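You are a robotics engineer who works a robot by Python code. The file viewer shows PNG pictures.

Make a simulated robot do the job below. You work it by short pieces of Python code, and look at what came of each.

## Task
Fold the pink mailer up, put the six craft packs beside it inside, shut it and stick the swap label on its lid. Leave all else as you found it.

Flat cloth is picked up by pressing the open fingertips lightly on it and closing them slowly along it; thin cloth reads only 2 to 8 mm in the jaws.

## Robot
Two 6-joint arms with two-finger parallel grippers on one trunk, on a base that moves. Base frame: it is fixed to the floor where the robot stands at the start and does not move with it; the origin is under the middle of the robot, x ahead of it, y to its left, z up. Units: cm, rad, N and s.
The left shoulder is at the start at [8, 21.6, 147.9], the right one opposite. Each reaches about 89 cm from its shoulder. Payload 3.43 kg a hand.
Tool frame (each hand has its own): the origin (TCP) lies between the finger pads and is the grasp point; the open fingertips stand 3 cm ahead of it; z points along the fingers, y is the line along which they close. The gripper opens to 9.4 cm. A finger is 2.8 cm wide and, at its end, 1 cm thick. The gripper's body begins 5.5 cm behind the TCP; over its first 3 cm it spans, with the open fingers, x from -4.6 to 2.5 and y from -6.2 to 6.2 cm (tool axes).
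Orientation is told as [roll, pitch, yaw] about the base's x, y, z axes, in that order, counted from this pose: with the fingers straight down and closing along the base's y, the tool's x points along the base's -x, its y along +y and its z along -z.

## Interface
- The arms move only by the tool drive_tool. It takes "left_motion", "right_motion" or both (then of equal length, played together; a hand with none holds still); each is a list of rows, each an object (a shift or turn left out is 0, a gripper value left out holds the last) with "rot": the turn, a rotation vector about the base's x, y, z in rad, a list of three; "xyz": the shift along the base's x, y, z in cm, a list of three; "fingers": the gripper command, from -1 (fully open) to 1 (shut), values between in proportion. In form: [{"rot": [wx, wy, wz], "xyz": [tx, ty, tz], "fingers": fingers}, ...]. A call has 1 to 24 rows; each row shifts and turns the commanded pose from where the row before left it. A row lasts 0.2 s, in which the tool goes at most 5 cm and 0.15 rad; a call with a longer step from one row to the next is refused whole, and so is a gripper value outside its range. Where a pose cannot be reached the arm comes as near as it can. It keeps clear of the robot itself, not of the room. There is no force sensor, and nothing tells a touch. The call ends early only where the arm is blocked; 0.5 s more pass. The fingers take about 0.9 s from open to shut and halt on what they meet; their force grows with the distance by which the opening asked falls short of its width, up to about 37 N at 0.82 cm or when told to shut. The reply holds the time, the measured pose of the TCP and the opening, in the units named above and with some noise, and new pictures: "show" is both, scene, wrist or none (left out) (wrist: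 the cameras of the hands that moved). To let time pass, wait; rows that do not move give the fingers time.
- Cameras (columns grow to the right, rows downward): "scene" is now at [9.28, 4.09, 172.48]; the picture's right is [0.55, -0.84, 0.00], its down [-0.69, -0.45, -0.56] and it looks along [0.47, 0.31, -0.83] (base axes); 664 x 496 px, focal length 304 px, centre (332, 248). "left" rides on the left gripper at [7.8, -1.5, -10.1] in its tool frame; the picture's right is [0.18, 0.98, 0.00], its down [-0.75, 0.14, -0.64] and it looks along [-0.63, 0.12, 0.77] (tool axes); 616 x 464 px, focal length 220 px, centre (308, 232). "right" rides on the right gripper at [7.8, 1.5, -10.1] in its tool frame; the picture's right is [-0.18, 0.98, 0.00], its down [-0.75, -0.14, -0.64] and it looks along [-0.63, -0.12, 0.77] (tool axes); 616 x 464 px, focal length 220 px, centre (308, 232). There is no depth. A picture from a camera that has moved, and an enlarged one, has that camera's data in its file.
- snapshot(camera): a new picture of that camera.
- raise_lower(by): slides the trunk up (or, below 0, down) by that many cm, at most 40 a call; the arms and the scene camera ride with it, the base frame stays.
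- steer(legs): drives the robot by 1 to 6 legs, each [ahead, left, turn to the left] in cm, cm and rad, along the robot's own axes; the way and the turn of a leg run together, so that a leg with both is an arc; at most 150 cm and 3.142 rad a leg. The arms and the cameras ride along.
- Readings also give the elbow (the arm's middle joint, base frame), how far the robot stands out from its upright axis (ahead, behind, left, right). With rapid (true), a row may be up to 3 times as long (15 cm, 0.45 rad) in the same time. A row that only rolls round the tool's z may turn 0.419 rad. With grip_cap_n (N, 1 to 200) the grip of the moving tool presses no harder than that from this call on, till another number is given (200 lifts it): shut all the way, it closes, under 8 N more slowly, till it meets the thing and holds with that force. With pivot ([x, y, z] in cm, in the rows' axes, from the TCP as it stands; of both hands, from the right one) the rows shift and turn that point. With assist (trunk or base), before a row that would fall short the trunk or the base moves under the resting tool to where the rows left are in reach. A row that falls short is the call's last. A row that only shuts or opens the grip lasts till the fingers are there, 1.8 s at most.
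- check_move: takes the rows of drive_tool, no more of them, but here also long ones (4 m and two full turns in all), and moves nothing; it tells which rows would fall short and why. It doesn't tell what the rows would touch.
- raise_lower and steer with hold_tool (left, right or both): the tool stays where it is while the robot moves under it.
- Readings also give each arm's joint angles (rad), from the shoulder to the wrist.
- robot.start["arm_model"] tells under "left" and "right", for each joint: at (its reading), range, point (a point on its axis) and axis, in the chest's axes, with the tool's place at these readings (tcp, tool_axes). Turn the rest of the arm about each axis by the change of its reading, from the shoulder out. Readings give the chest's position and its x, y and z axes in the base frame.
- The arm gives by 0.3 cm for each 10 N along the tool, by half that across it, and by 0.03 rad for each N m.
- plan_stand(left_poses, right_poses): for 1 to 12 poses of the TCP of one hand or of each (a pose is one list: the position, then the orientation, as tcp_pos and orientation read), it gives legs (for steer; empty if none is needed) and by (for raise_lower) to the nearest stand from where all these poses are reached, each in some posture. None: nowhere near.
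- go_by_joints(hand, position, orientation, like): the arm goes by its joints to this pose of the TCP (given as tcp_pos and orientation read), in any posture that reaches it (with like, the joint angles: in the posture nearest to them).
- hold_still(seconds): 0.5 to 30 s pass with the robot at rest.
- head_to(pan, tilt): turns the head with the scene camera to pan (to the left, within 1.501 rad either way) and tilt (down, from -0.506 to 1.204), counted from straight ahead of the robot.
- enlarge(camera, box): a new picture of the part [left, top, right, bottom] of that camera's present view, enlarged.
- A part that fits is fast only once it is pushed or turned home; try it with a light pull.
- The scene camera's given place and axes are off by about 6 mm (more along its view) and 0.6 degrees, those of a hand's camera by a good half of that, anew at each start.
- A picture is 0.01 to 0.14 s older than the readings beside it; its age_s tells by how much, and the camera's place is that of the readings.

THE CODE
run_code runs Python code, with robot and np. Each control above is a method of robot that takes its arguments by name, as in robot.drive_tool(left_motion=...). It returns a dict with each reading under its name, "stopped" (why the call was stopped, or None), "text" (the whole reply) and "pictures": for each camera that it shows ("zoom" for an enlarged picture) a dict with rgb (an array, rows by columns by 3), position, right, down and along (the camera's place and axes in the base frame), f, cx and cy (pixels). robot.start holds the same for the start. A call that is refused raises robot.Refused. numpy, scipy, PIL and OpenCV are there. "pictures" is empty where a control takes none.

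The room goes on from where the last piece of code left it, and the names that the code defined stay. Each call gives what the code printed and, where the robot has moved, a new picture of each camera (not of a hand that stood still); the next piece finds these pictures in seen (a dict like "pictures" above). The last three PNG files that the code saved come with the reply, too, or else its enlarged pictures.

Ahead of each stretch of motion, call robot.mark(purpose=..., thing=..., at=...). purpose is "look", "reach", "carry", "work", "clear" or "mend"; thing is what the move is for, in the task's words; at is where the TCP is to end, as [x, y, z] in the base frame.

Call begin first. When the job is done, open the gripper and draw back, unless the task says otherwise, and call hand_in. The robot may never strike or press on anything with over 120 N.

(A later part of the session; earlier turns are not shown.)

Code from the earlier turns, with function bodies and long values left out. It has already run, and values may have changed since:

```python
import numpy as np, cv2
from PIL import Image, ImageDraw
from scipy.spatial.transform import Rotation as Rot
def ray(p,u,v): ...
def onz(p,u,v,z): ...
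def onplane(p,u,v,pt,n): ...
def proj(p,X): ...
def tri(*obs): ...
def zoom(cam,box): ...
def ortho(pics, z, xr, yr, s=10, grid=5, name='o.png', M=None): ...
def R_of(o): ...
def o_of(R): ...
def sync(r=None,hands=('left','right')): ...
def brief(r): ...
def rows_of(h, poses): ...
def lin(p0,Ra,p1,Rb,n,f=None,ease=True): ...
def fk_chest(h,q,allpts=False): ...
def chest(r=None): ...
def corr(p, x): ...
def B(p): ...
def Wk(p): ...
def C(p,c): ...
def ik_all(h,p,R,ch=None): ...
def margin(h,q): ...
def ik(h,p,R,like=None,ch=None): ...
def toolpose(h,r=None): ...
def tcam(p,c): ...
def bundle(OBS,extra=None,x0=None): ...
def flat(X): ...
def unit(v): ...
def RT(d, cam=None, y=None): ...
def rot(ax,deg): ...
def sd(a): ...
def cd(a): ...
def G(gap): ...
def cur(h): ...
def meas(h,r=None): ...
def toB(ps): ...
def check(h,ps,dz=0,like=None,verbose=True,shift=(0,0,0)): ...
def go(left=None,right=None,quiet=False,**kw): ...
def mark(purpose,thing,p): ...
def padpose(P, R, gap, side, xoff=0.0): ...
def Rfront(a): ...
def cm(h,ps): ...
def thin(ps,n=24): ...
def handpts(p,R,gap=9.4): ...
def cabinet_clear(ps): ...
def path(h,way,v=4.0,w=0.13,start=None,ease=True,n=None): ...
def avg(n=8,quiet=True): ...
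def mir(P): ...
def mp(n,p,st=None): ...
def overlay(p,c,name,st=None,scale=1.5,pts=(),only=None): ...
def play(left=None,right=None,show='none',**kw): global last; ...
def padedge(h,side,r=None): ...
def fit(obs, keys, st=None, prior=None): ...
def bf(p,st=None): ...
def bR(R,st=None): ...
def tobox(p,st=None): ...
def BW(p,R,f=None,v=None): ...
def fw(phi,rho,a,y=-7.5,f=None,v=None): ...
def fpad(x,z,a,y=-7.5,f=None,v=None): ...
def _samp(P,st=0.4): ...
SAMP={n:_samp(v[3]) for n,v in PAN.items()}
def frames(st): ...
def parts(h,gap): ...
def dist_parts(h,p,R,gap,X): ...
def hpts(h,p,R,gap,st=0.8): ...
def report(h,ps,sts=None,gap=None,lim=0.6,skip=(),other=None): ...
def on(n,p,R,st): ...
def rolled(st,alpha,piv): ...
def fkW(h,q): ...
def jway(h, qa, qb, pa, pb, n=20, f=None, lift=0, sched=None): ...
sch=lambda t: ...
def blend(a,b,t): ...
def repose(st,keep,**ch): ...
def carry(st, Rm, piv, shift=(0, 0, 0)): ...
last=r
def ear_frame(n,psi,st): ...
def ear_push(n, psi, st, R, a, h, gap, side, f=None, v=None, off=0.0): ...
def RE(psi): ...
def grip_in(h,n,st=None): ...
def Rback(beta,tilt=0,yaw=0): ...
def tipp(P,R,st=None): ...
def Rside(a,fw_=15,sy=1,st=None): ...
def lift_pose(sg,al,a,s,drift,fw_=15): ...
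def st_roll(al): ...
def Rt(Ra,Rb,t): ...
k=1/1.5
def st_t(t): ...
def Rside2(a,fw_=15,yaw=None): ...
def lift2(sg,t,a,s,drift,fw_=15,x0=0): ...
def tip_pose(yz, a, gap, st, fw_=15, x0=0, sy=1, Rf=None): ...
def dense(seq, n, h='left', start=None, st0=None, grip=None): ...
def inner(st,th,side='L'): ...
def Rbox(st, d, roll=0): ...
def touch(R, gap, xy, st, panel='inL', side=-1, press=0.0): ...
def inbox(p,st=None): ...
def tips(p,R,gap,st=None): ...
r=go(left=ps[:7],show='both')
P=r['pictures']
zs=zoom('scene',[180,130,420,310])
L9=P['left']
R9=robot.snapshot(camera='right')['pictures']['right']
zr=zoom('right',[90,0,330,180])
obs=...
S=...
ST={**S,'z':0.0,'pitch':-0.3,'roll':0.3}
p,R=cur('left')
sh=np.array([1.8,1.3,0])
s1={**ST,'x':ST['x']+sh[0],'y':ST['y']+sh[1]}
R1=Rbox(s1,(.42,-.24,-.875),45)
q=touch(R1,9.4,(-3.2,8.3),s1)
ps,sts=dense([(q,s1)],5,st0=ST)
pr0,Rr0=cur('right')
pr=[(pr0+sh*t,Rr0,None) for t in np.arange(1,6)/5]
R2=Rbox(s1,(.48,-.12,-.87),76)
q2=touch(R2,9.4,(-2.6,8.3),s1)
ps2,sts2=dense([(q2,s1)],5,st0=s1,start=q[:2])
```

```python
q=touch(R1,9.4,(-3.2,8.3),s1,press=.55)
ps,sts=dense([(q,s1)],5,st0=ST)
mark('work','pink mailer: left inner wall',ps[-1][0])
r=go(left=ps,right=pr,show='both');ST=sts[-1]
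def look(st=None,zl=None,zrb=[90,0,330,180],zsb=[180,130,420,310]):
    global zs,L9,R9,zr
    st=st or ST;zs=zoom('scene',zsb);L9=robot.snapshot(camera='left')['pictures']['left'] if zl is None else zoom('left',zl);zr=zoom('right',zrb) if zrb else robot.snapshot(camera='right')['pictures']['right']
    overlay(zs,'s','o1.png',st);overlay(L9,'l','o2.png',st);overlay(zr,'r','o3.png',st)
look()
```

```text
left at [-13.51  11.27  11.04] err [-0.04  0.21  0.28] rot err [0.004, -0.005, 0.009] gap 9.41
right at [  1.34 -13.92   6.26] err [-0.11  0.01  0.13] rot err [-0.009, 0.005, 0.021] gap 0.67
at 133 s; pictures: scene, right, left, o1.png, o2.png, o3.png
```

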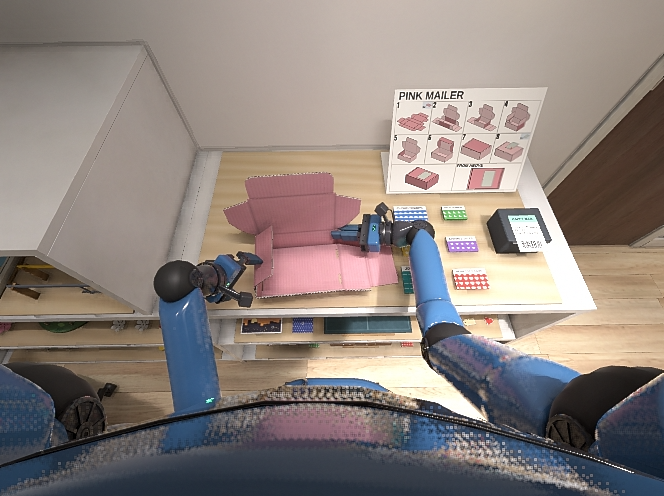

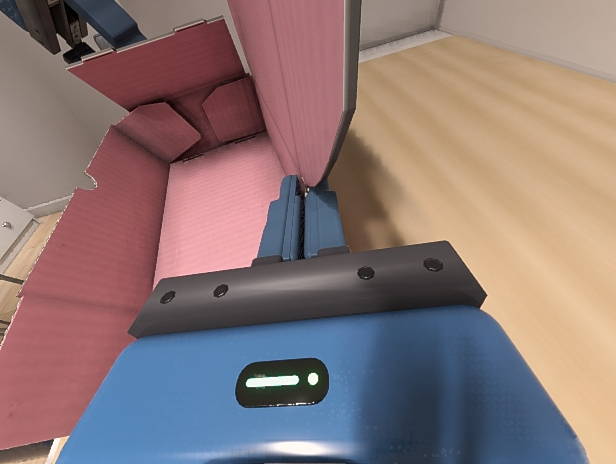

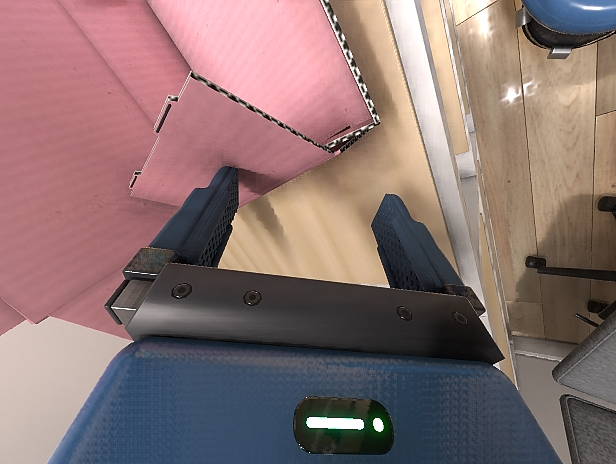

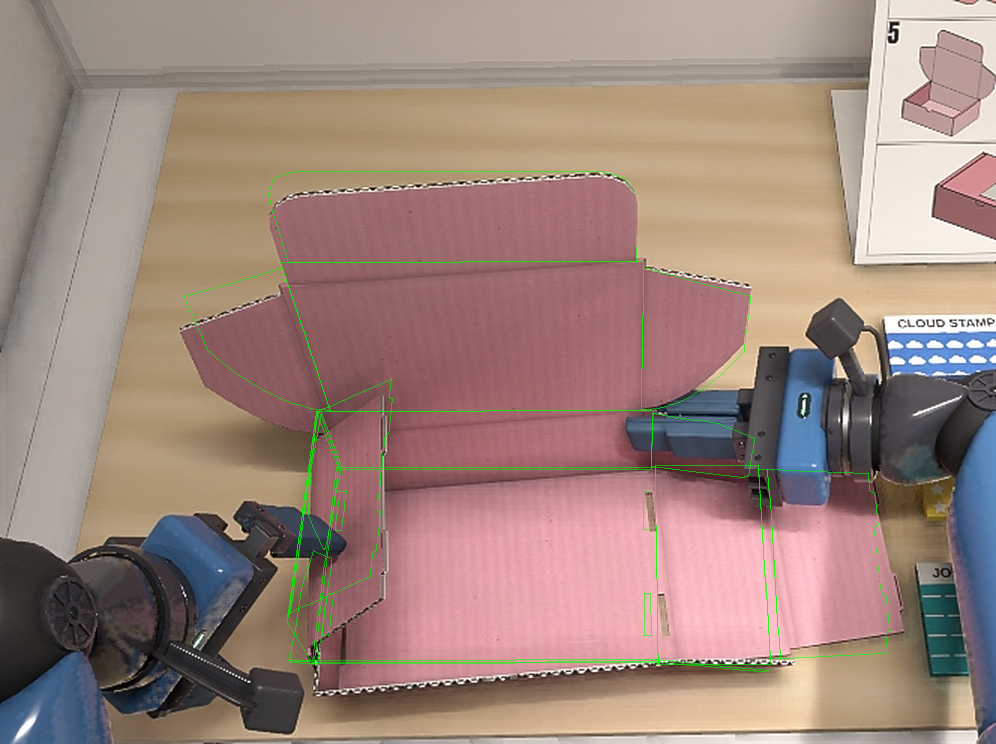

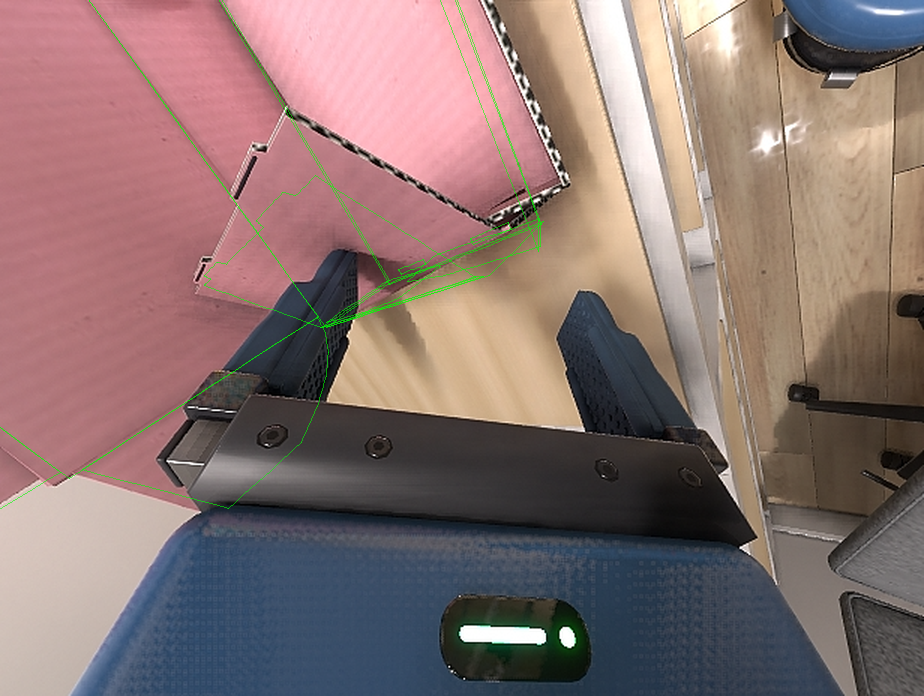

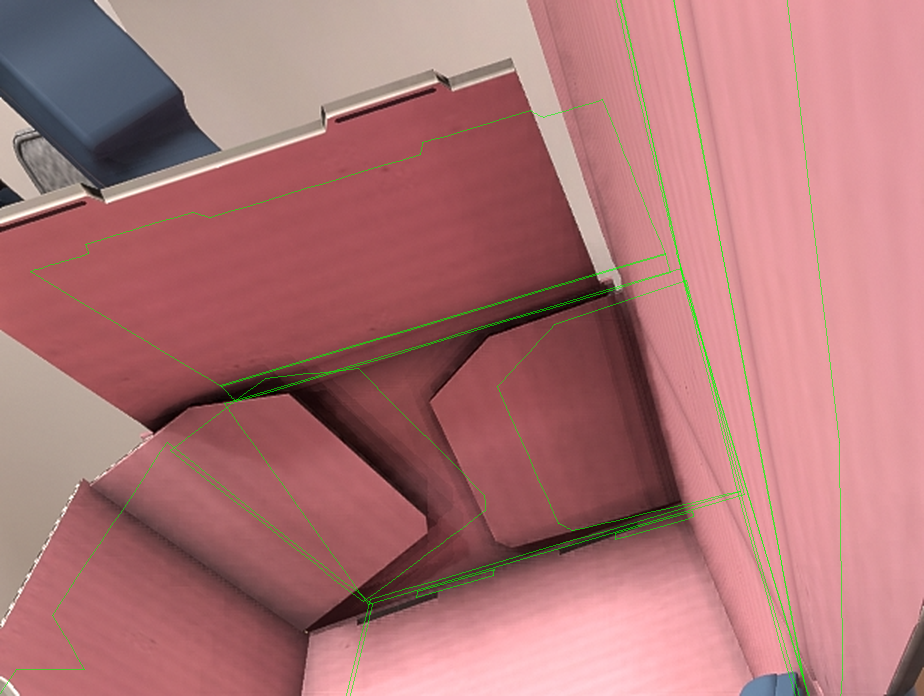

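```python
obs=[(zs,'s','inL',(6.8,26.48),382*k,395*k),(zs,'s','inL',(-6.8,26.48),383*k,597*k),
(zs,'s','lid',(29.15,10.28),280*k,286*k),(zs,'s','lid',(29.15,-10.28),645*k,260*k),(zs,'s','front',(-14.7,11.07),315*k,694*k),(zs,'s','fearR',(-12.9,-18),793*k,662*k),
(zs,'s','inR',(-6.8,-26.48),903*k,631*k),(zs,'s','base',(5.46,-10.7),649*k,492*k),(zs,'s','base',(-5.46,-10.7),666*k,634*k),
(L9,'l','inL',(-7.17,19.38),495*k,223*k),(L9,'l','inL',(-6.8,26.48),288*k,109*k),(L9,'l','front',(-14.7,11.07),567*k,184*k),(L9,'l','inL',(6.8,26.48),196*k,291*k),
(zr,'r','inL',(6.8,26.48),513*k,66*k),(zr,'r','front',(-14.7,11.07),88*k,483*k),(zr,'r','base',(-7.4,11.2),306*k,631*k),(zr,'r','bearL',(12.9+1.3,15.5),490*k,336*k),(zr,'r','bearL',(12.9,18),431*k,401*k),(zr,'r','fearL',(-12.9,18),288*k,394*k),(zr,'r','fearL',(-14.2,15.5),190*k,407*k)]
KEYS=['x','y','z','yaw','roll','pitch','back','lid','front','outL','spL','inL','fearR','bearL','fearL']
S=fit(obs,KEYS,{**ST,'yaw':4},prior={'spL':.02,'inL':.02,'z':.3,'roll':.1,'pitch':.1,'back':.05})
overlay(L9,'l','o2.png',S);overlay(zr,'r','o3.png',S)
p,R=cur('left');print(tips(p,R,9.4,S),inbox(p+R[:,2],S)-inbox(p,S),inbox(p+R[:,1],S)-inbox(p,S))
print(grip_in('right','back',S)); print(touch(R,9.4,tips(p,R,9.4,S)[0][:2],S)[0]-p)
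```

```text
{'x': -6.76, 'y': -1.85, 'z': 0.02, 'yaw': 4.93, 'roll': 1.07, 'pitch': -0.63, 'back': 87.2, 'lid': -1.22, 'front': 70.34, 'outL': 91.44, 'spL': 20.93, 'inL': 21.13, 'fearR': -7.05, 'bearL': 85.82, 'fearL': 94.12} res cm [0.01, -0.13, 0.06, -0.08, -0.03, -0.01, 0.06, 0.0, -0.1, -0.17, 0.09, -0.0, 0.0, 0.04, -0.06, -0.07, 0.01, 0.03, 0.04, 0.02, 0.07, -0.07, 0.12, 0.09, 0.12, -0.04, 0.0, -0.09, -0.21, -0.08, 0.15, 0.23, -0.02, 0.04, 0.06, -0.01, 0.04, -0.02, -0.02, 0.05]
[array([-1.26,  9.34, 10.42]), array([-7.31, 16.18,  5.43])] [ 0.39 -0.29 -0.87] [-0.58  0.66 -0.48]
(array([ 13.88, -12.6 ,   0.51]), array([[ 0.97,  0.05, -0.22],
       [ 0.23, -0.26,  0.94],
       [-0.01, -0.96, -0.27]]))
[-0.   -0.01  0.46]
at 133 s; pictures: o2.png, o3.png
```

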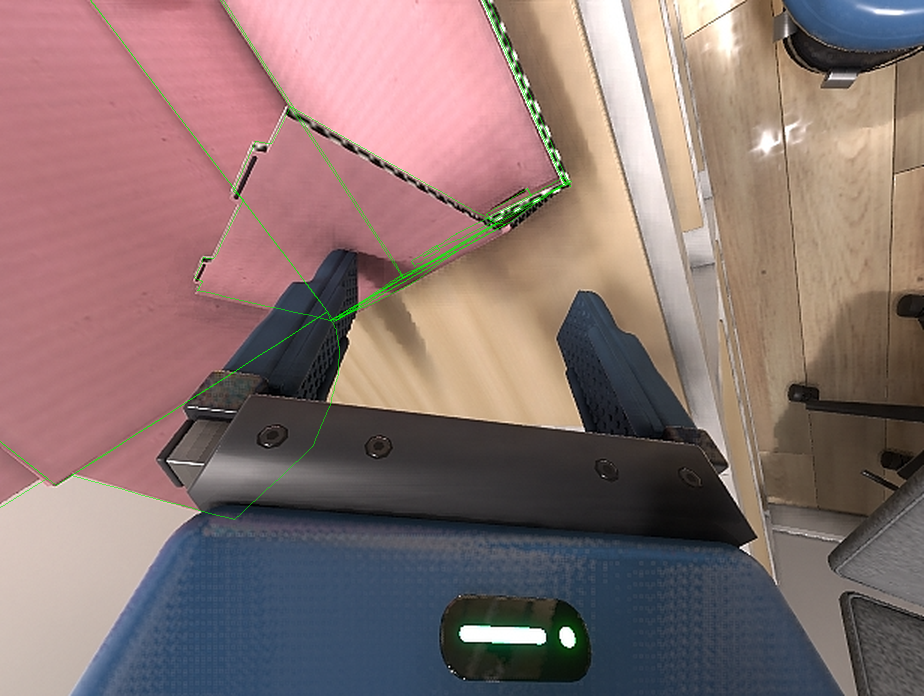

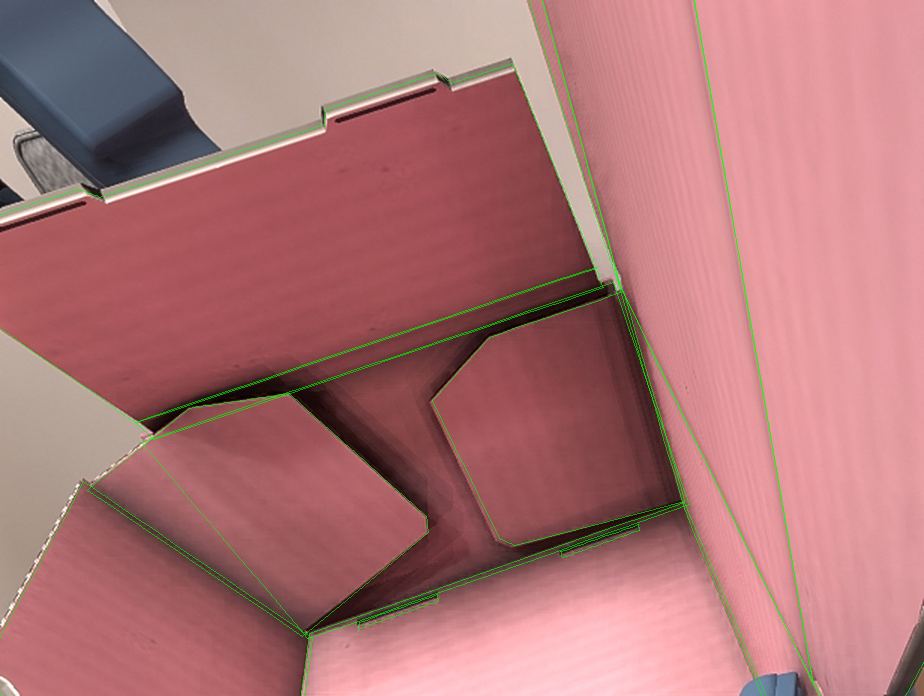

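```python
ST={**S,'z':0.0,'pitch':-0.3,'roll':0.5}
s1=inner(ST,52);R1=Rbox(s1,(.46,-.2,-.865),52);q1=touch(R1,9.4,(-2.6,8.3),s1,press=.6)
R2=Rbox(s1,(.49,-.10,-.865),78);q2=touch(R2,9.4,(-2.7,8.2),s1,press=.6);print(tips(q1[0],R1,9.4,s1),tips(q2[0],R2,9.4,s1))
ps,sts=dense([(q1,s1),(q2,s1)],[3,5],st0=ST)
report('left',ps,sts,lim=1.5);check('left',ps);print(cm('left',ps))
print([round(float(last['left_joint angles'][i]),2) for i in range(7)], Wk(np.array(last['left_elbow'])) if 'left_elbow' in last else last.keys())
```

```text
[array([-2.6,  8.3, 10.3]), array([-9.88, 13.69,  5.18])] [array([-2.7,  8.2, 10.5]), array([-11.57,   9.78,   5.3 ])]
left near: f-/inL -0.2@3, f+/fearL 1.1@5, f+/front 1.1@5, F-/inL 1.5@7
left rows 8 margin (np.float64(0.17), 'row', 5, 'joint', 4) max joint step 0.13 wrist dist 33.7 end q [-0.2  -0.42  0.    2.39 -0.06 -1.45  1.69]
every row is in reach
[0.21, -0.29, 0.0, 2.33, 0.31, -1.62, 0.74] [-52.05  10.52  18.18]
at 133 s; pictures: scene
```

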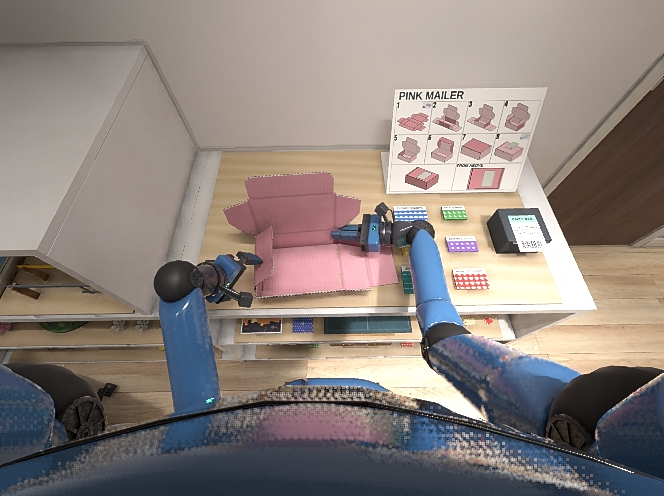

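```python
mark('work','pink mailer: front wall',ps[-1][0])
r=go(left=ps,show='none');ST=sts[-1];look(zrb=[60,0,300,180])
```

```text
left at [-16.25   6.68  10.64] err [-0.07  0.11  0.11] rot err [0.001, -0.001, 0.005] gap 9.41
at 135 s; pictures: scene, left, o1.png, o2.png, o3.png
```

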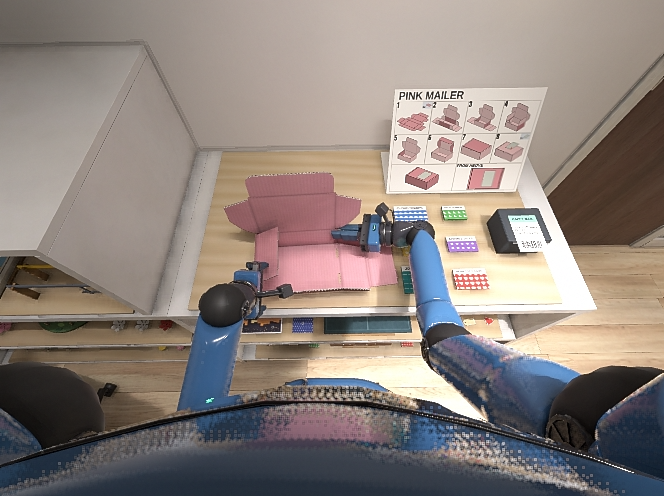

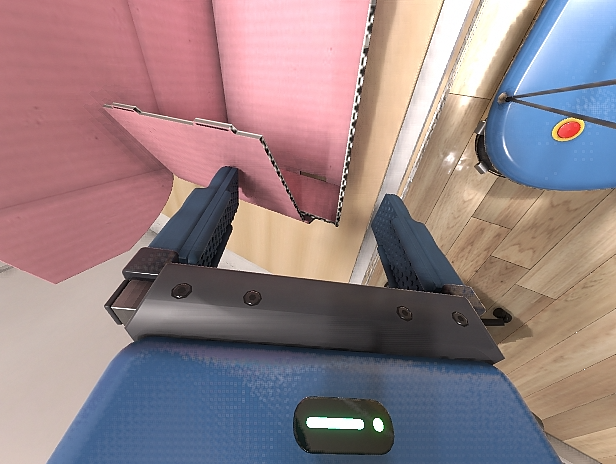

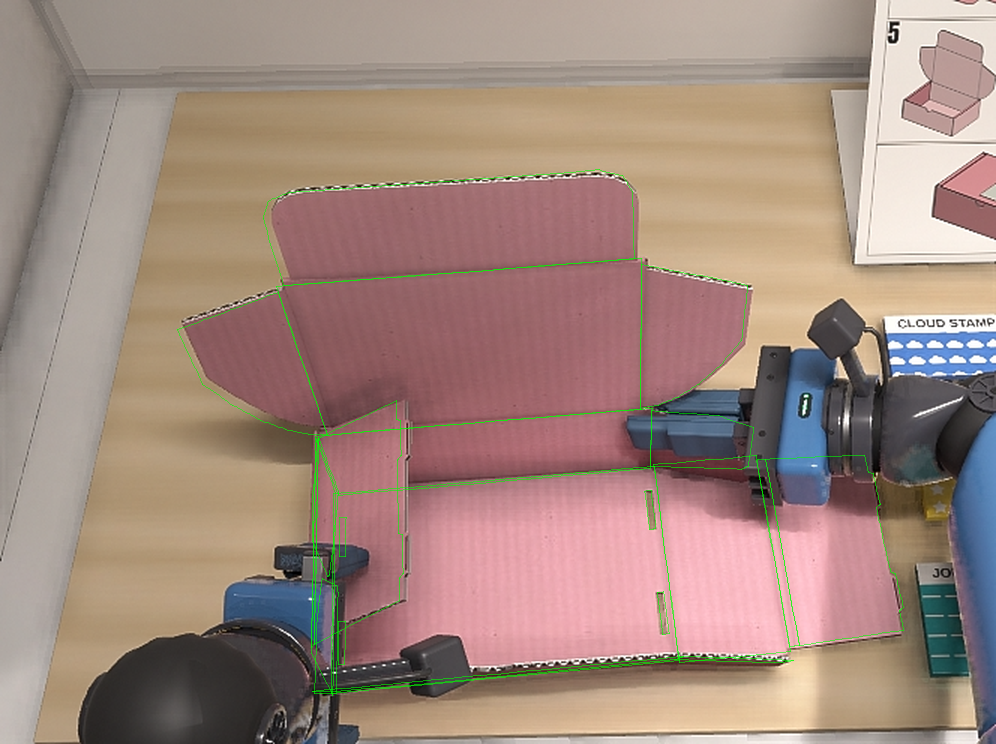

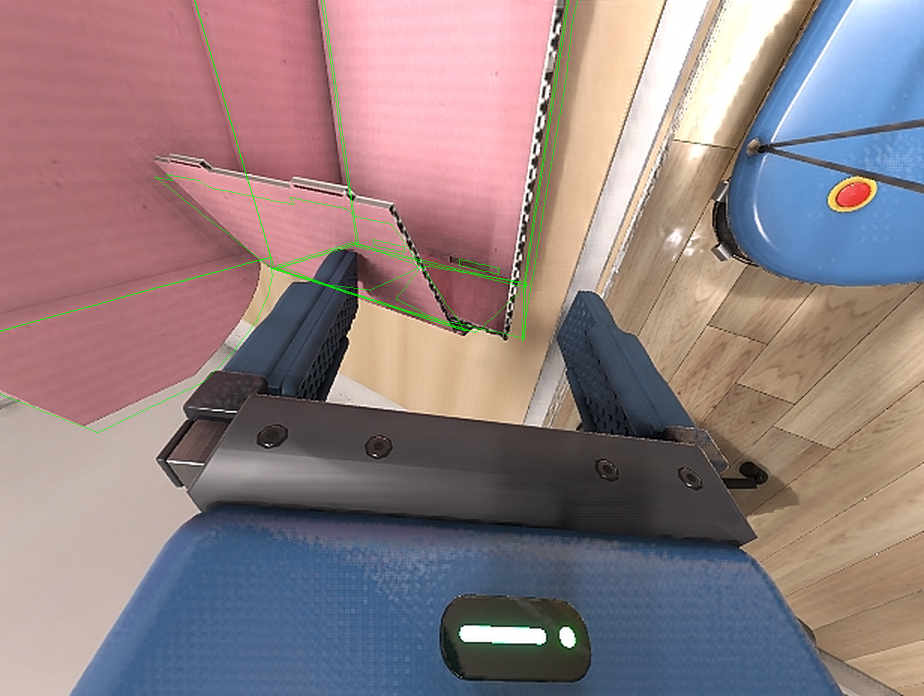

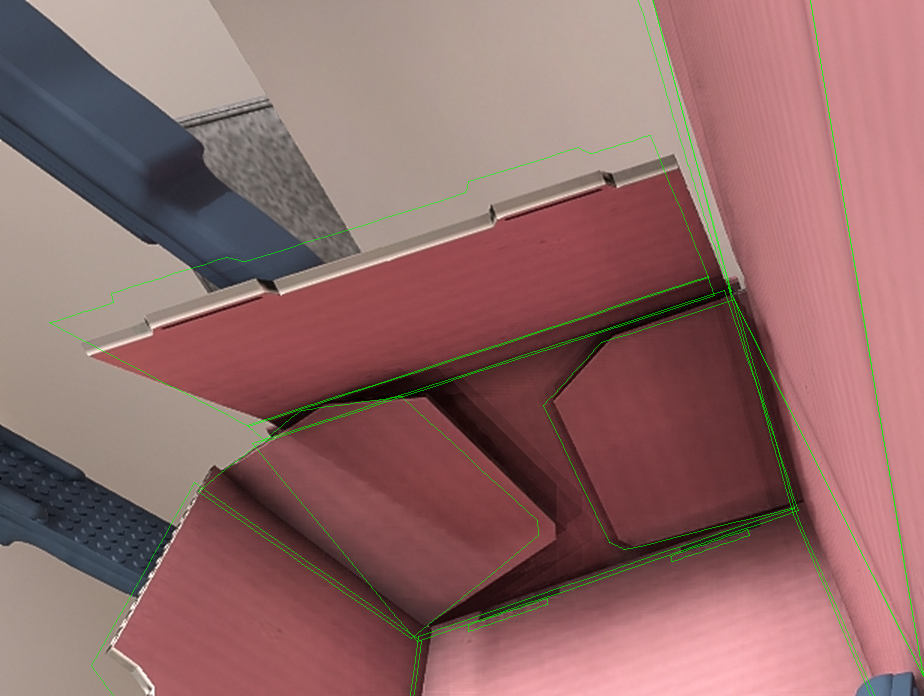

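```python
obs=[(zs,'s','inL',(-6.8,26.48),407*k,600*k),(zs,'s','lid',(29.15,10.28),282*k,281*k),(zs,'s','lid',(29.15,-10.28),647*k,260*k),(zs,'s','fearR',(-12.9,-18),788*k,657*k),
(zs,'s','inR',(-6.8,-26.48),900*k,634*k),(zs,'s','base',(5.46,-10.7),650*k,492*k),(zs,'s','base',(-5.46,-10.7),665*k,634*k),
(L9,'l','inL',(-7.17,19.38),459*k,324*k),(L9,'l','inL',(-6.8,26.48),394*k,207*k),(L9,'l','front',(-14.7,11.07),507*k,336*k),(L9,'l','inL',(6.8,26.48),155*k,158*k),
(zr,'r','inL',(6.8,26.48),677*k,166*k),(zr,'r','inL',(-6.8,26.48),88*k,355*k),(zr,'r','front',(-14.7,11.07),220*k,470*k),(zr,'r','base',(-7.4,11.2),428*k,627*k),(zr,'r','bearL',(12.9+1.3,15.5),613*k,338*k),(zr,'r','bearL',(12.9,18),554*k,402*k),(zr,'r','fearL',(-12.9,18),425*k,397*k),(zr,'r','fearL',(-14.2,15.5),325*k,403*k)]
S=fit(obs,KEYS,ST,prior={'spL':.02,'inL':.02,'z':.3,'roll':.1,'pitch':.1,'back':.05})
p,R=cur('left');A0=tips(p,R,9.4,S);print(A0);print(touch(R,9.4,A0[0][:2],S)[0]-p)
ST={**S,'z':0.0}
from scipy.optimize import brentq
def sqz(R,xy,st,press=.55):
    X=SAMP['front']@frames(st)['front'][0].T+frames(st)['front'][1]
    def f(g):
        p=touch(R,g,xy,st,press=press)[0];Fw=frames(st)['front']
        K=np.array([[sx*1.3,g/2,zz] for sx in(-1,1) for zz in np.linspace(0,2.9,8)])@R.T+p;Lc=(K-Fw[1])@Fw[0]
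        ok=(Lc[:,0]>-14.7)&(Lc[:,1]<11.2);return (-Lc[ok,2]-.2).min() if ok.any() else 5
    g=brentq(f,3,9.4);q=touch(R,g,xy,st,press=press);return q,g
for th,fr,y in [(62,78,7.9),(70,86,7.5),(78,91,7.2),(92,91,7.0)]:
    st={**inner(ST,th),'front':fr,'outL':90,'fearL':91};q,g=sqz(R,(A0[0][0],y),st);print(th,fr,round(g,2),q[0],tips(q[0],R,g,st))
```

```text
{'x': -6.45, 'y': -1.78, 'z': -0.03, 'yaw': 3.79, 'roll': 1.05, 'pitch': -0.7, 'back': 87.8, 'lid': -1.83, 'front': 72.39, 'outL': 92.38, 'spL': 29.36, 'inL': 26.67, 'fearR': -5.32, 'bearL': 86.52, 'fearL': 96.13} res cm [0.09, -0.06, -0.02, -0.03, 0.05, 0.02, 0.13, -0.0, 0.05, 0.08, -0.09, -0.14, -0.1, -0.02, -0.12, 0.14, 0.02, -0.11, -0.01, 0.25, 0.13, 0.01, -0.02, -0.05, -0.12, -0.03, -0.18, -0.02, 0.2, 0.16, 0.0, 0.02, 0.1, 0.0, 0.05, -0.02, 0.06, 0.09]
[array([-3.1 ,  8.2 , 10.48]), array([-12.03,   9.55,   5.32])]
[ 0.    0.   -0.01]
Traceback (most recent call last):
  File "code112", line 18, in <module>
    st={**inner(ST,th),'front':fr,'outL':90,'fearL':91};q,g=sqz(R,(A0[0][0],y),st);print(th,fr,round(g,2),q[0],tips(q[0],R,g,st))
                                                            ~~~^^^^^^^^^^^^^^^^^^^
  File "code112", line 16, in sqz
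    g=brentq(f,3,9.4);q=touch(R,g,xy,st,press=press);return q,g
ValueError: f(a) and f(b) must have different signs
at 135 s; pictures: none, as the robot has not moved
```

```python
def sqz(R,xy,st,press=.15):
    Fw=frames(st)['front']
    for g in np.arange(9.4,2,-.05):
        p=touch(R,g,xy,st,press=press)[0]
        K=np.array([[sx*1.3,g/2,zz] for sx in(-1,0,1) for zz in np.linspace(0,2.9,30)])@R.T+p;Lc=(K-Fw[1])@Fw[0]
        ok=(Lc[:,0]>-14.7)&(Lc[:,1]<11.2)
        if ok.any() and (-Lc[ok,2]-.2).min()<0: return touch(R,g,xy,st,press=press),g,Lc[ok][np.argmax(Lc[ok,2])]
    return touch(R,g,xy,st,press=press),None,None
for th,fr,y in [(62,78,7.9),(72,84,7.5),(80,89,7.2),(92,91,7.0)]:
    st={**inner(ST,th),'front':fr,'outL':90,'fearL':91};q,g,c=sqz(R,(A0[0][0],y),st);print(th,fr,g,c,q[0],tips(q[0],R,g or 5,st))
```

```text
62 78 6.499999999999959 [-14.59  10.1   -0.16] [-14.91   6.16  11.14] [array([-3.1 ,  7.9 , 10.33]), array([-9.54,  8.87,  6.61])]
72 84 5.599999999999946 [-14.08   9.58  -0.18] [-14.49   5.74  10.52] [array([-3.1,  7.5,  9.5]), array([-8.77,  8.36,  6.23])]
80 89 4.899999999999936 [-13.69   9.19  -0.17] [-14.16   5.42  10.  ] [array([-3.1 ,  7.2 ,  8.81]), array([-8.17,  7.97,  5.88])]
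92 91 4.699999999999934 [-12.83   8.97  -0.2 ] [-14.05   5.23   9.09] [array([-3.1 ,  7.  ,  7.85]), array([-8.  ,  7.74,  5.02])]
at 135 s; pictures: none, as the robot has not moved
```

```python
ths=[58,61,65,70,75,80,86,92];gs=[8.4,7.4,6.5,5.8,5.2,4.7,4.7,4.7];ys=np.linspace(8.1,7.0,8);frs=[72,73,78,83,87,90,90.5,90.5]
ps=[];sts=[]
for i,(th,g,y,fr) in enumerate(zip(ths,gs,ys,frs)):
    st={**inner(ST,th),'front':fr,'outL':90.5,'fearL':92};q=touch(R,g,(A0[0][0]-(.2 if i<6 else 0),y),st,press=.15)
    ps.append((q[0],q[1],q[2] if i<6 else None));sts.append(st)
check('left',ps);print(cm('left',ps))
mark('work','pink mailer: front wall',ps[-1][0])
r=go(left=ps,grip_cap_n=10);ST=sts[-1];look(zrb=[60,0,300,180])
```

```text
left rows 8 margin (np.float64(0.17), 'row', 0, 'joint', 4) max joint step 0.02 wrist dist 34.6 end q [-0.24 -0.36  0.    2.31 -0.08 -1.43  1.72]
every row is in reach
left at [-14.24   5.33   9.33] err [-0.19  0.1   0.26] rot err [0.001, -0.005, 0.009] gap 6.31
at 138 s; pictures: scene, left, o1.png, o2.png, o3.png
```

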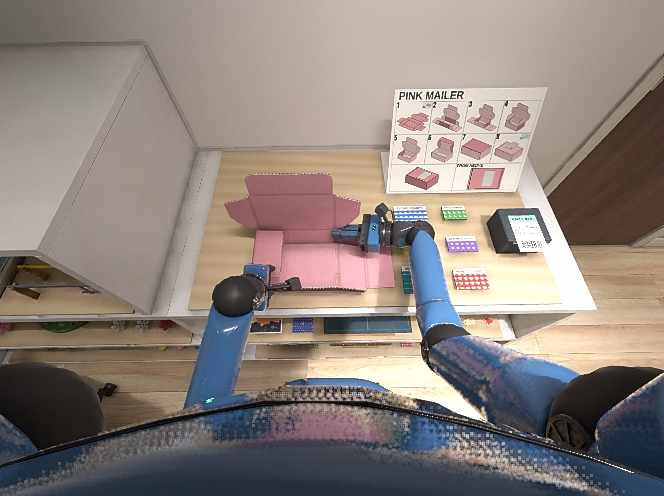

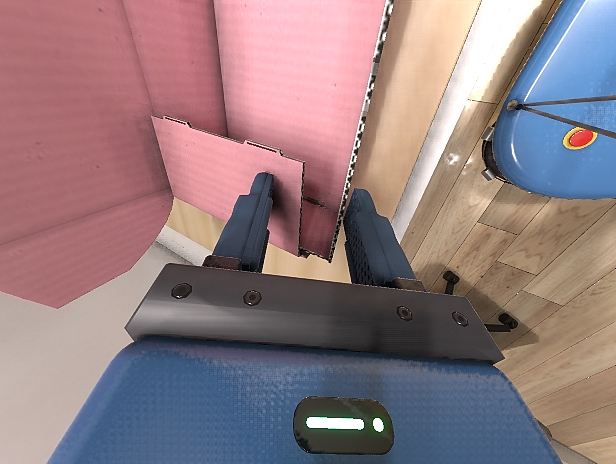

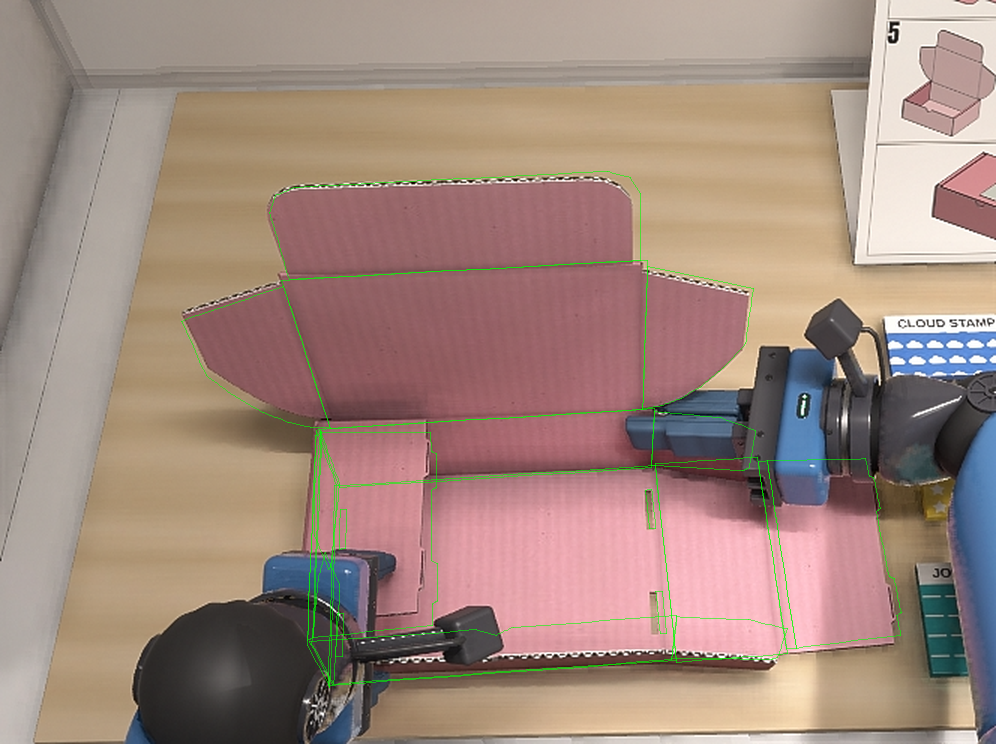

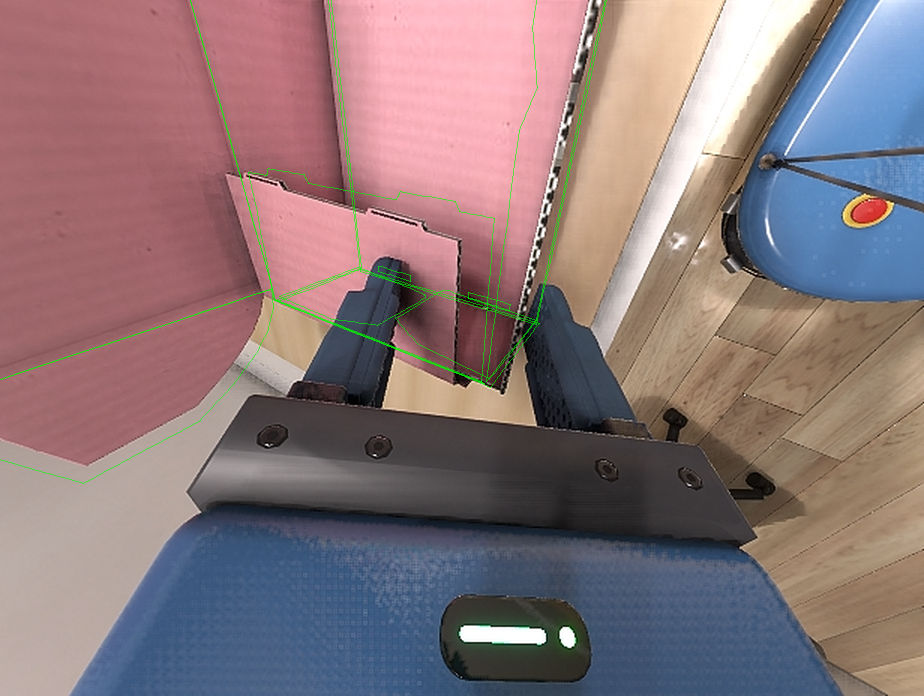

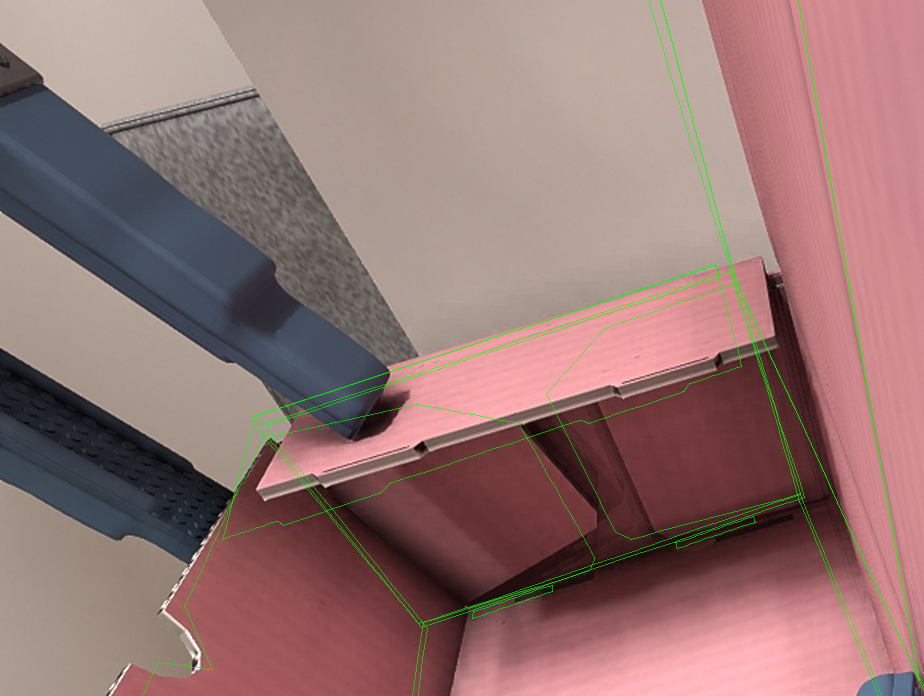

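```python
obs=[(zs,'s','inL',(-6.8,26.48),416*k,612*k),(zs,'s','inL',(6.8,26.48),426*k,421*k),(zs,'s','lid',(29.15,10.28),279*k,274*k),(zs,'s','lid',(29.15,-10.28),642*k,264*k),(zs,'s','fearR',(-12.9,-18),774*k,664*k),
(zs,'s','inR',(-6.8,-26.48),892*k,643*k),(zs,'s','base',(5.46,-10.7),648*k,491*k),(zs,'s','base',(-5.46,-10.7),660*k,634*k),(zs,'s','front',(-14.7,-11.07),672*k,654*k),
(L9,'l','inL',(-7.17,19.38),455*k,383*k),(L9,'l','inL',(-6.8,26.48),459*k,240*k),(L9,'l','front',(-14.7,11.07),500*k,392*k),(L9,'l','inL',(6.8,26.48),227*k,174*k),
(zr,'r','inL',(6.8,26.48),777*k,346*k),(zr,'r','inL',(-6.8,26.48),264*k,501*k),(zr,'r','front',(-14.7,11.07),277*k,445*k),(zr,'r','base',(-7.4,11.2),468*k,606*k),(zr,'r','fearL',(-7.9,17.8),598*k,522*k),(zr,'r','inL',(7.17,19.38,-.2),762*k,258*k),(zr,'r','bearL',(7.9,17.8),654*k,532*k)]
S=fit(obs,KEYS,ST,prior={'spL':.005,'inL':.005,'z':.3,'roll':.1,'pitch':.1,'back':.05})
p,R=meas('left');A0=tips(p,R,6.31,S);print(A0);print(touch(R,6.31,A0[0][:2],S)[0]-p)
overlay(L9,'l','o2.png',S);overlay(zr,'r','o3.png',S)
z2=zoom('left',[250,190,400,303]);Image.fromarray(z2['rgb']).save('o1.png')
```

```text
{'x': -5.7, 'y': -1.49, 'z': -0.21, 'yaw': 0.42, 'roll': -0.03, 'pitch': -0.63, 'back': 84.84, 'lid': 4.74, 'front': 74.11, 'outL': 89.62, 'spL': 40.86, 'inL': 47.88, 'fearR': -8.15, 'bearL': 91.87, 'fearL': 96.24} res cm [0.02, -0.17, 0.15, -0.2, 0.12, -0.07, 0.15, 0.08, 0.1, 0.01, 0.11, 0.14, 0.1, -0.19, -0.37, -0.12, -0.46, -0.37, 0.11, -0.03, 0.19, 0.05, 0.07, 0.04, 0.37, -0.05, -0.08, -0.15, -0.09, -0.08, -0.26, -0.01, 0.05, 0.31, -0.05, -0.01, -0.02, -0.03, 0.35, -0.05]
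[array([-3.74,  6.43,  8.86]), array([-10.05,   7.03,   5.21])]
[ 0.01 -0.   -0.59]
at 138 s; pictures: o2.png, o3.png, o1.png
```

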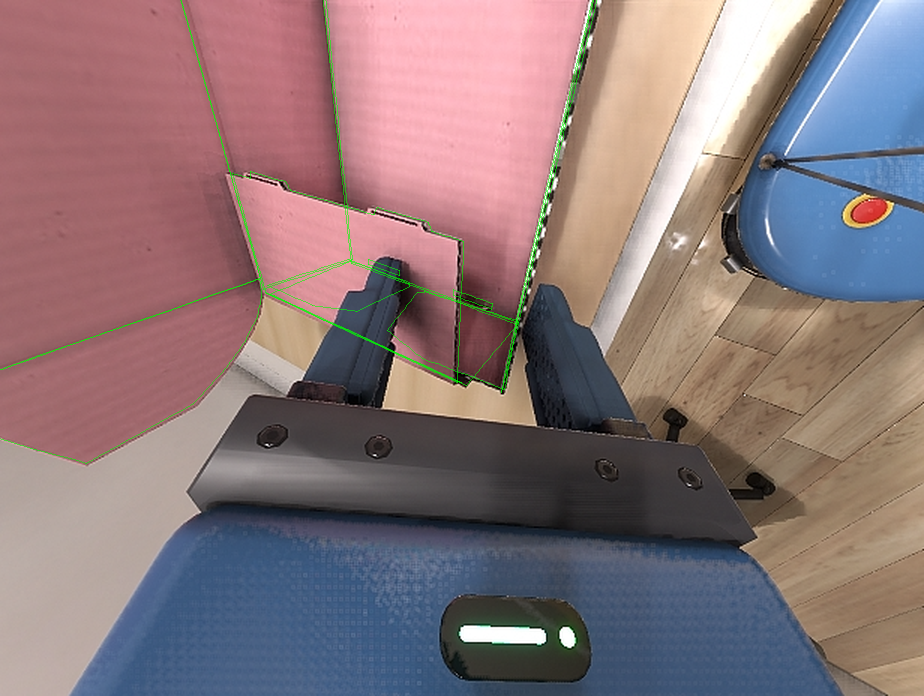

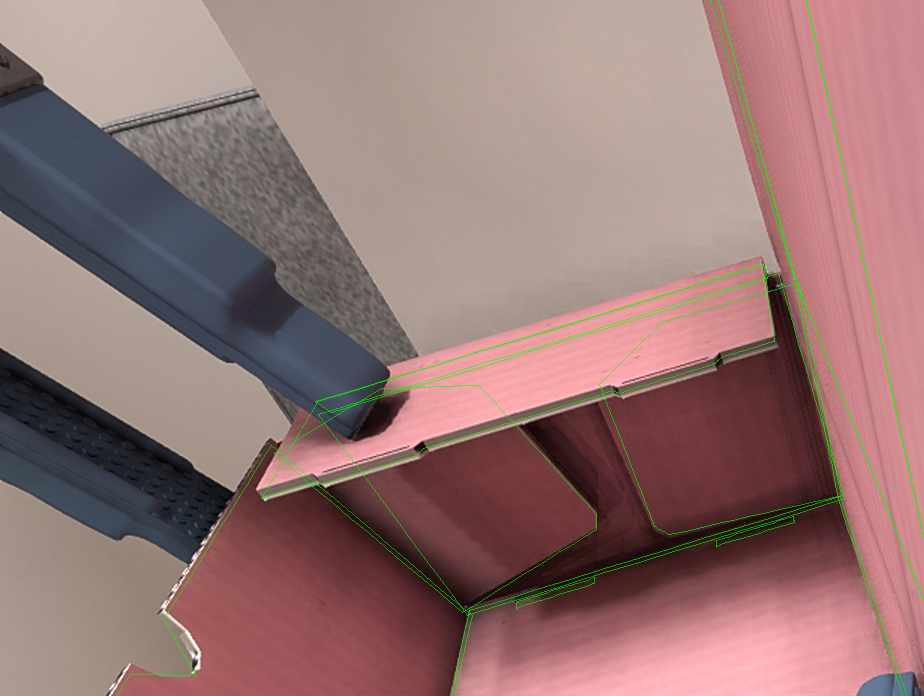

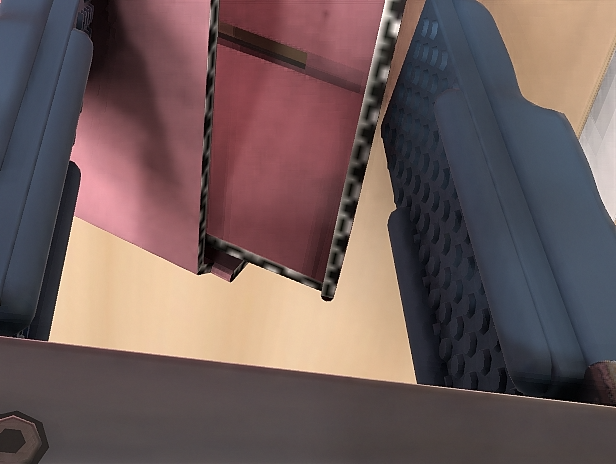

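```python
print(last['text'])
Ln=robot.snapshot(camera='left');print(Ln['text']);Ln=Ln['pictures']['left']
p,R=meas('left');pts=[p+R@np.array([1.4,s*g/2,3]) for g in(6.31,4.7) for s in(-1,1)]
overlay(Ln,'l','o2.png',S,pts=pts,only=[])
```

```text
time: 137.2
left_tcp_pos: [43.25, 73.22, 90.47]
left_orientation: [-0.533, 0.0, 1.651]
left_finger_gap: 6.31
left_joint angles: [-0.236, -0.368, 0.0, 2.318, -0.087, -1.422, 1.733]
left_elbow: [2.12, 75.16, 100.08]
right_tcp_pos: [61.98, 56.92, 87.27]
right_orientation: [0.083, 1.345, -1.514]
right_finger_gap: 0.65
right_joint angles: [0.026, 0.265, 0.0, 1.136, 1.37, -1.393, 1.417]
right_elbow: [30.97, 33.09, 100.73]
left joints allow a turn about the tool's z of: [4.712, -1.222]
trunk travel left (down, up): [-68.1, 15.9]
robot x, y, heading: [7.07, 52.01, 0.141]
stands out: [59.0, 36.6, 32.6, 33.9]
chest position: [6.84, 51.94, 134.89]
chest axes: [[0.9897, 0.1434, 0.0001], [-0.1434, 0.9897, 0.0], [-0.0001, 0.0, 1.0]]
head pan, tilt: [0.0, 1.052]
taken
at 138 s; pictures: o2.png
```

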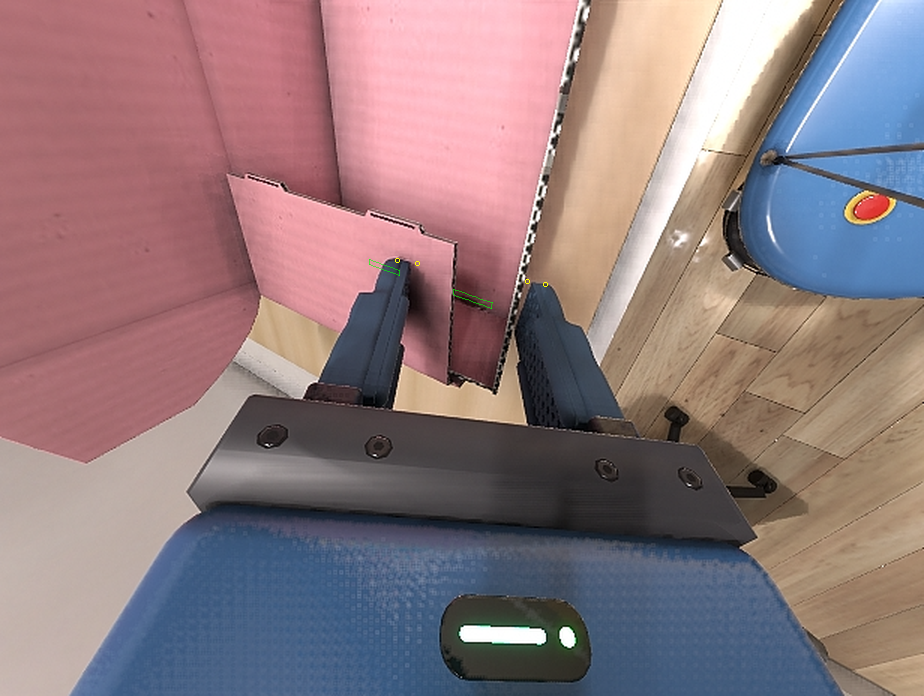

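```python
last=robot.hold_still(seconds=1.0);print(last['left_finger_gap'],last['right_finger_gap'])
for h in('left','right'):
    p,R=meas(h);print(h,p-cur(h)[0],Rot.from_matrix(R@cur(h)[1].T).as_rotvec().round(3).tolist())
look(S,zrb=[60,0,300,180])
```

```text
4.84 0.64
left [-0.2   0.08  0.23] [0.006, 0.001, 0.006]
right [0.07 0.06 0.03] [-0.014, -0.003, 0.007]
at 139 s; pictures: scene, o1.png, o2.png, o3.png
```

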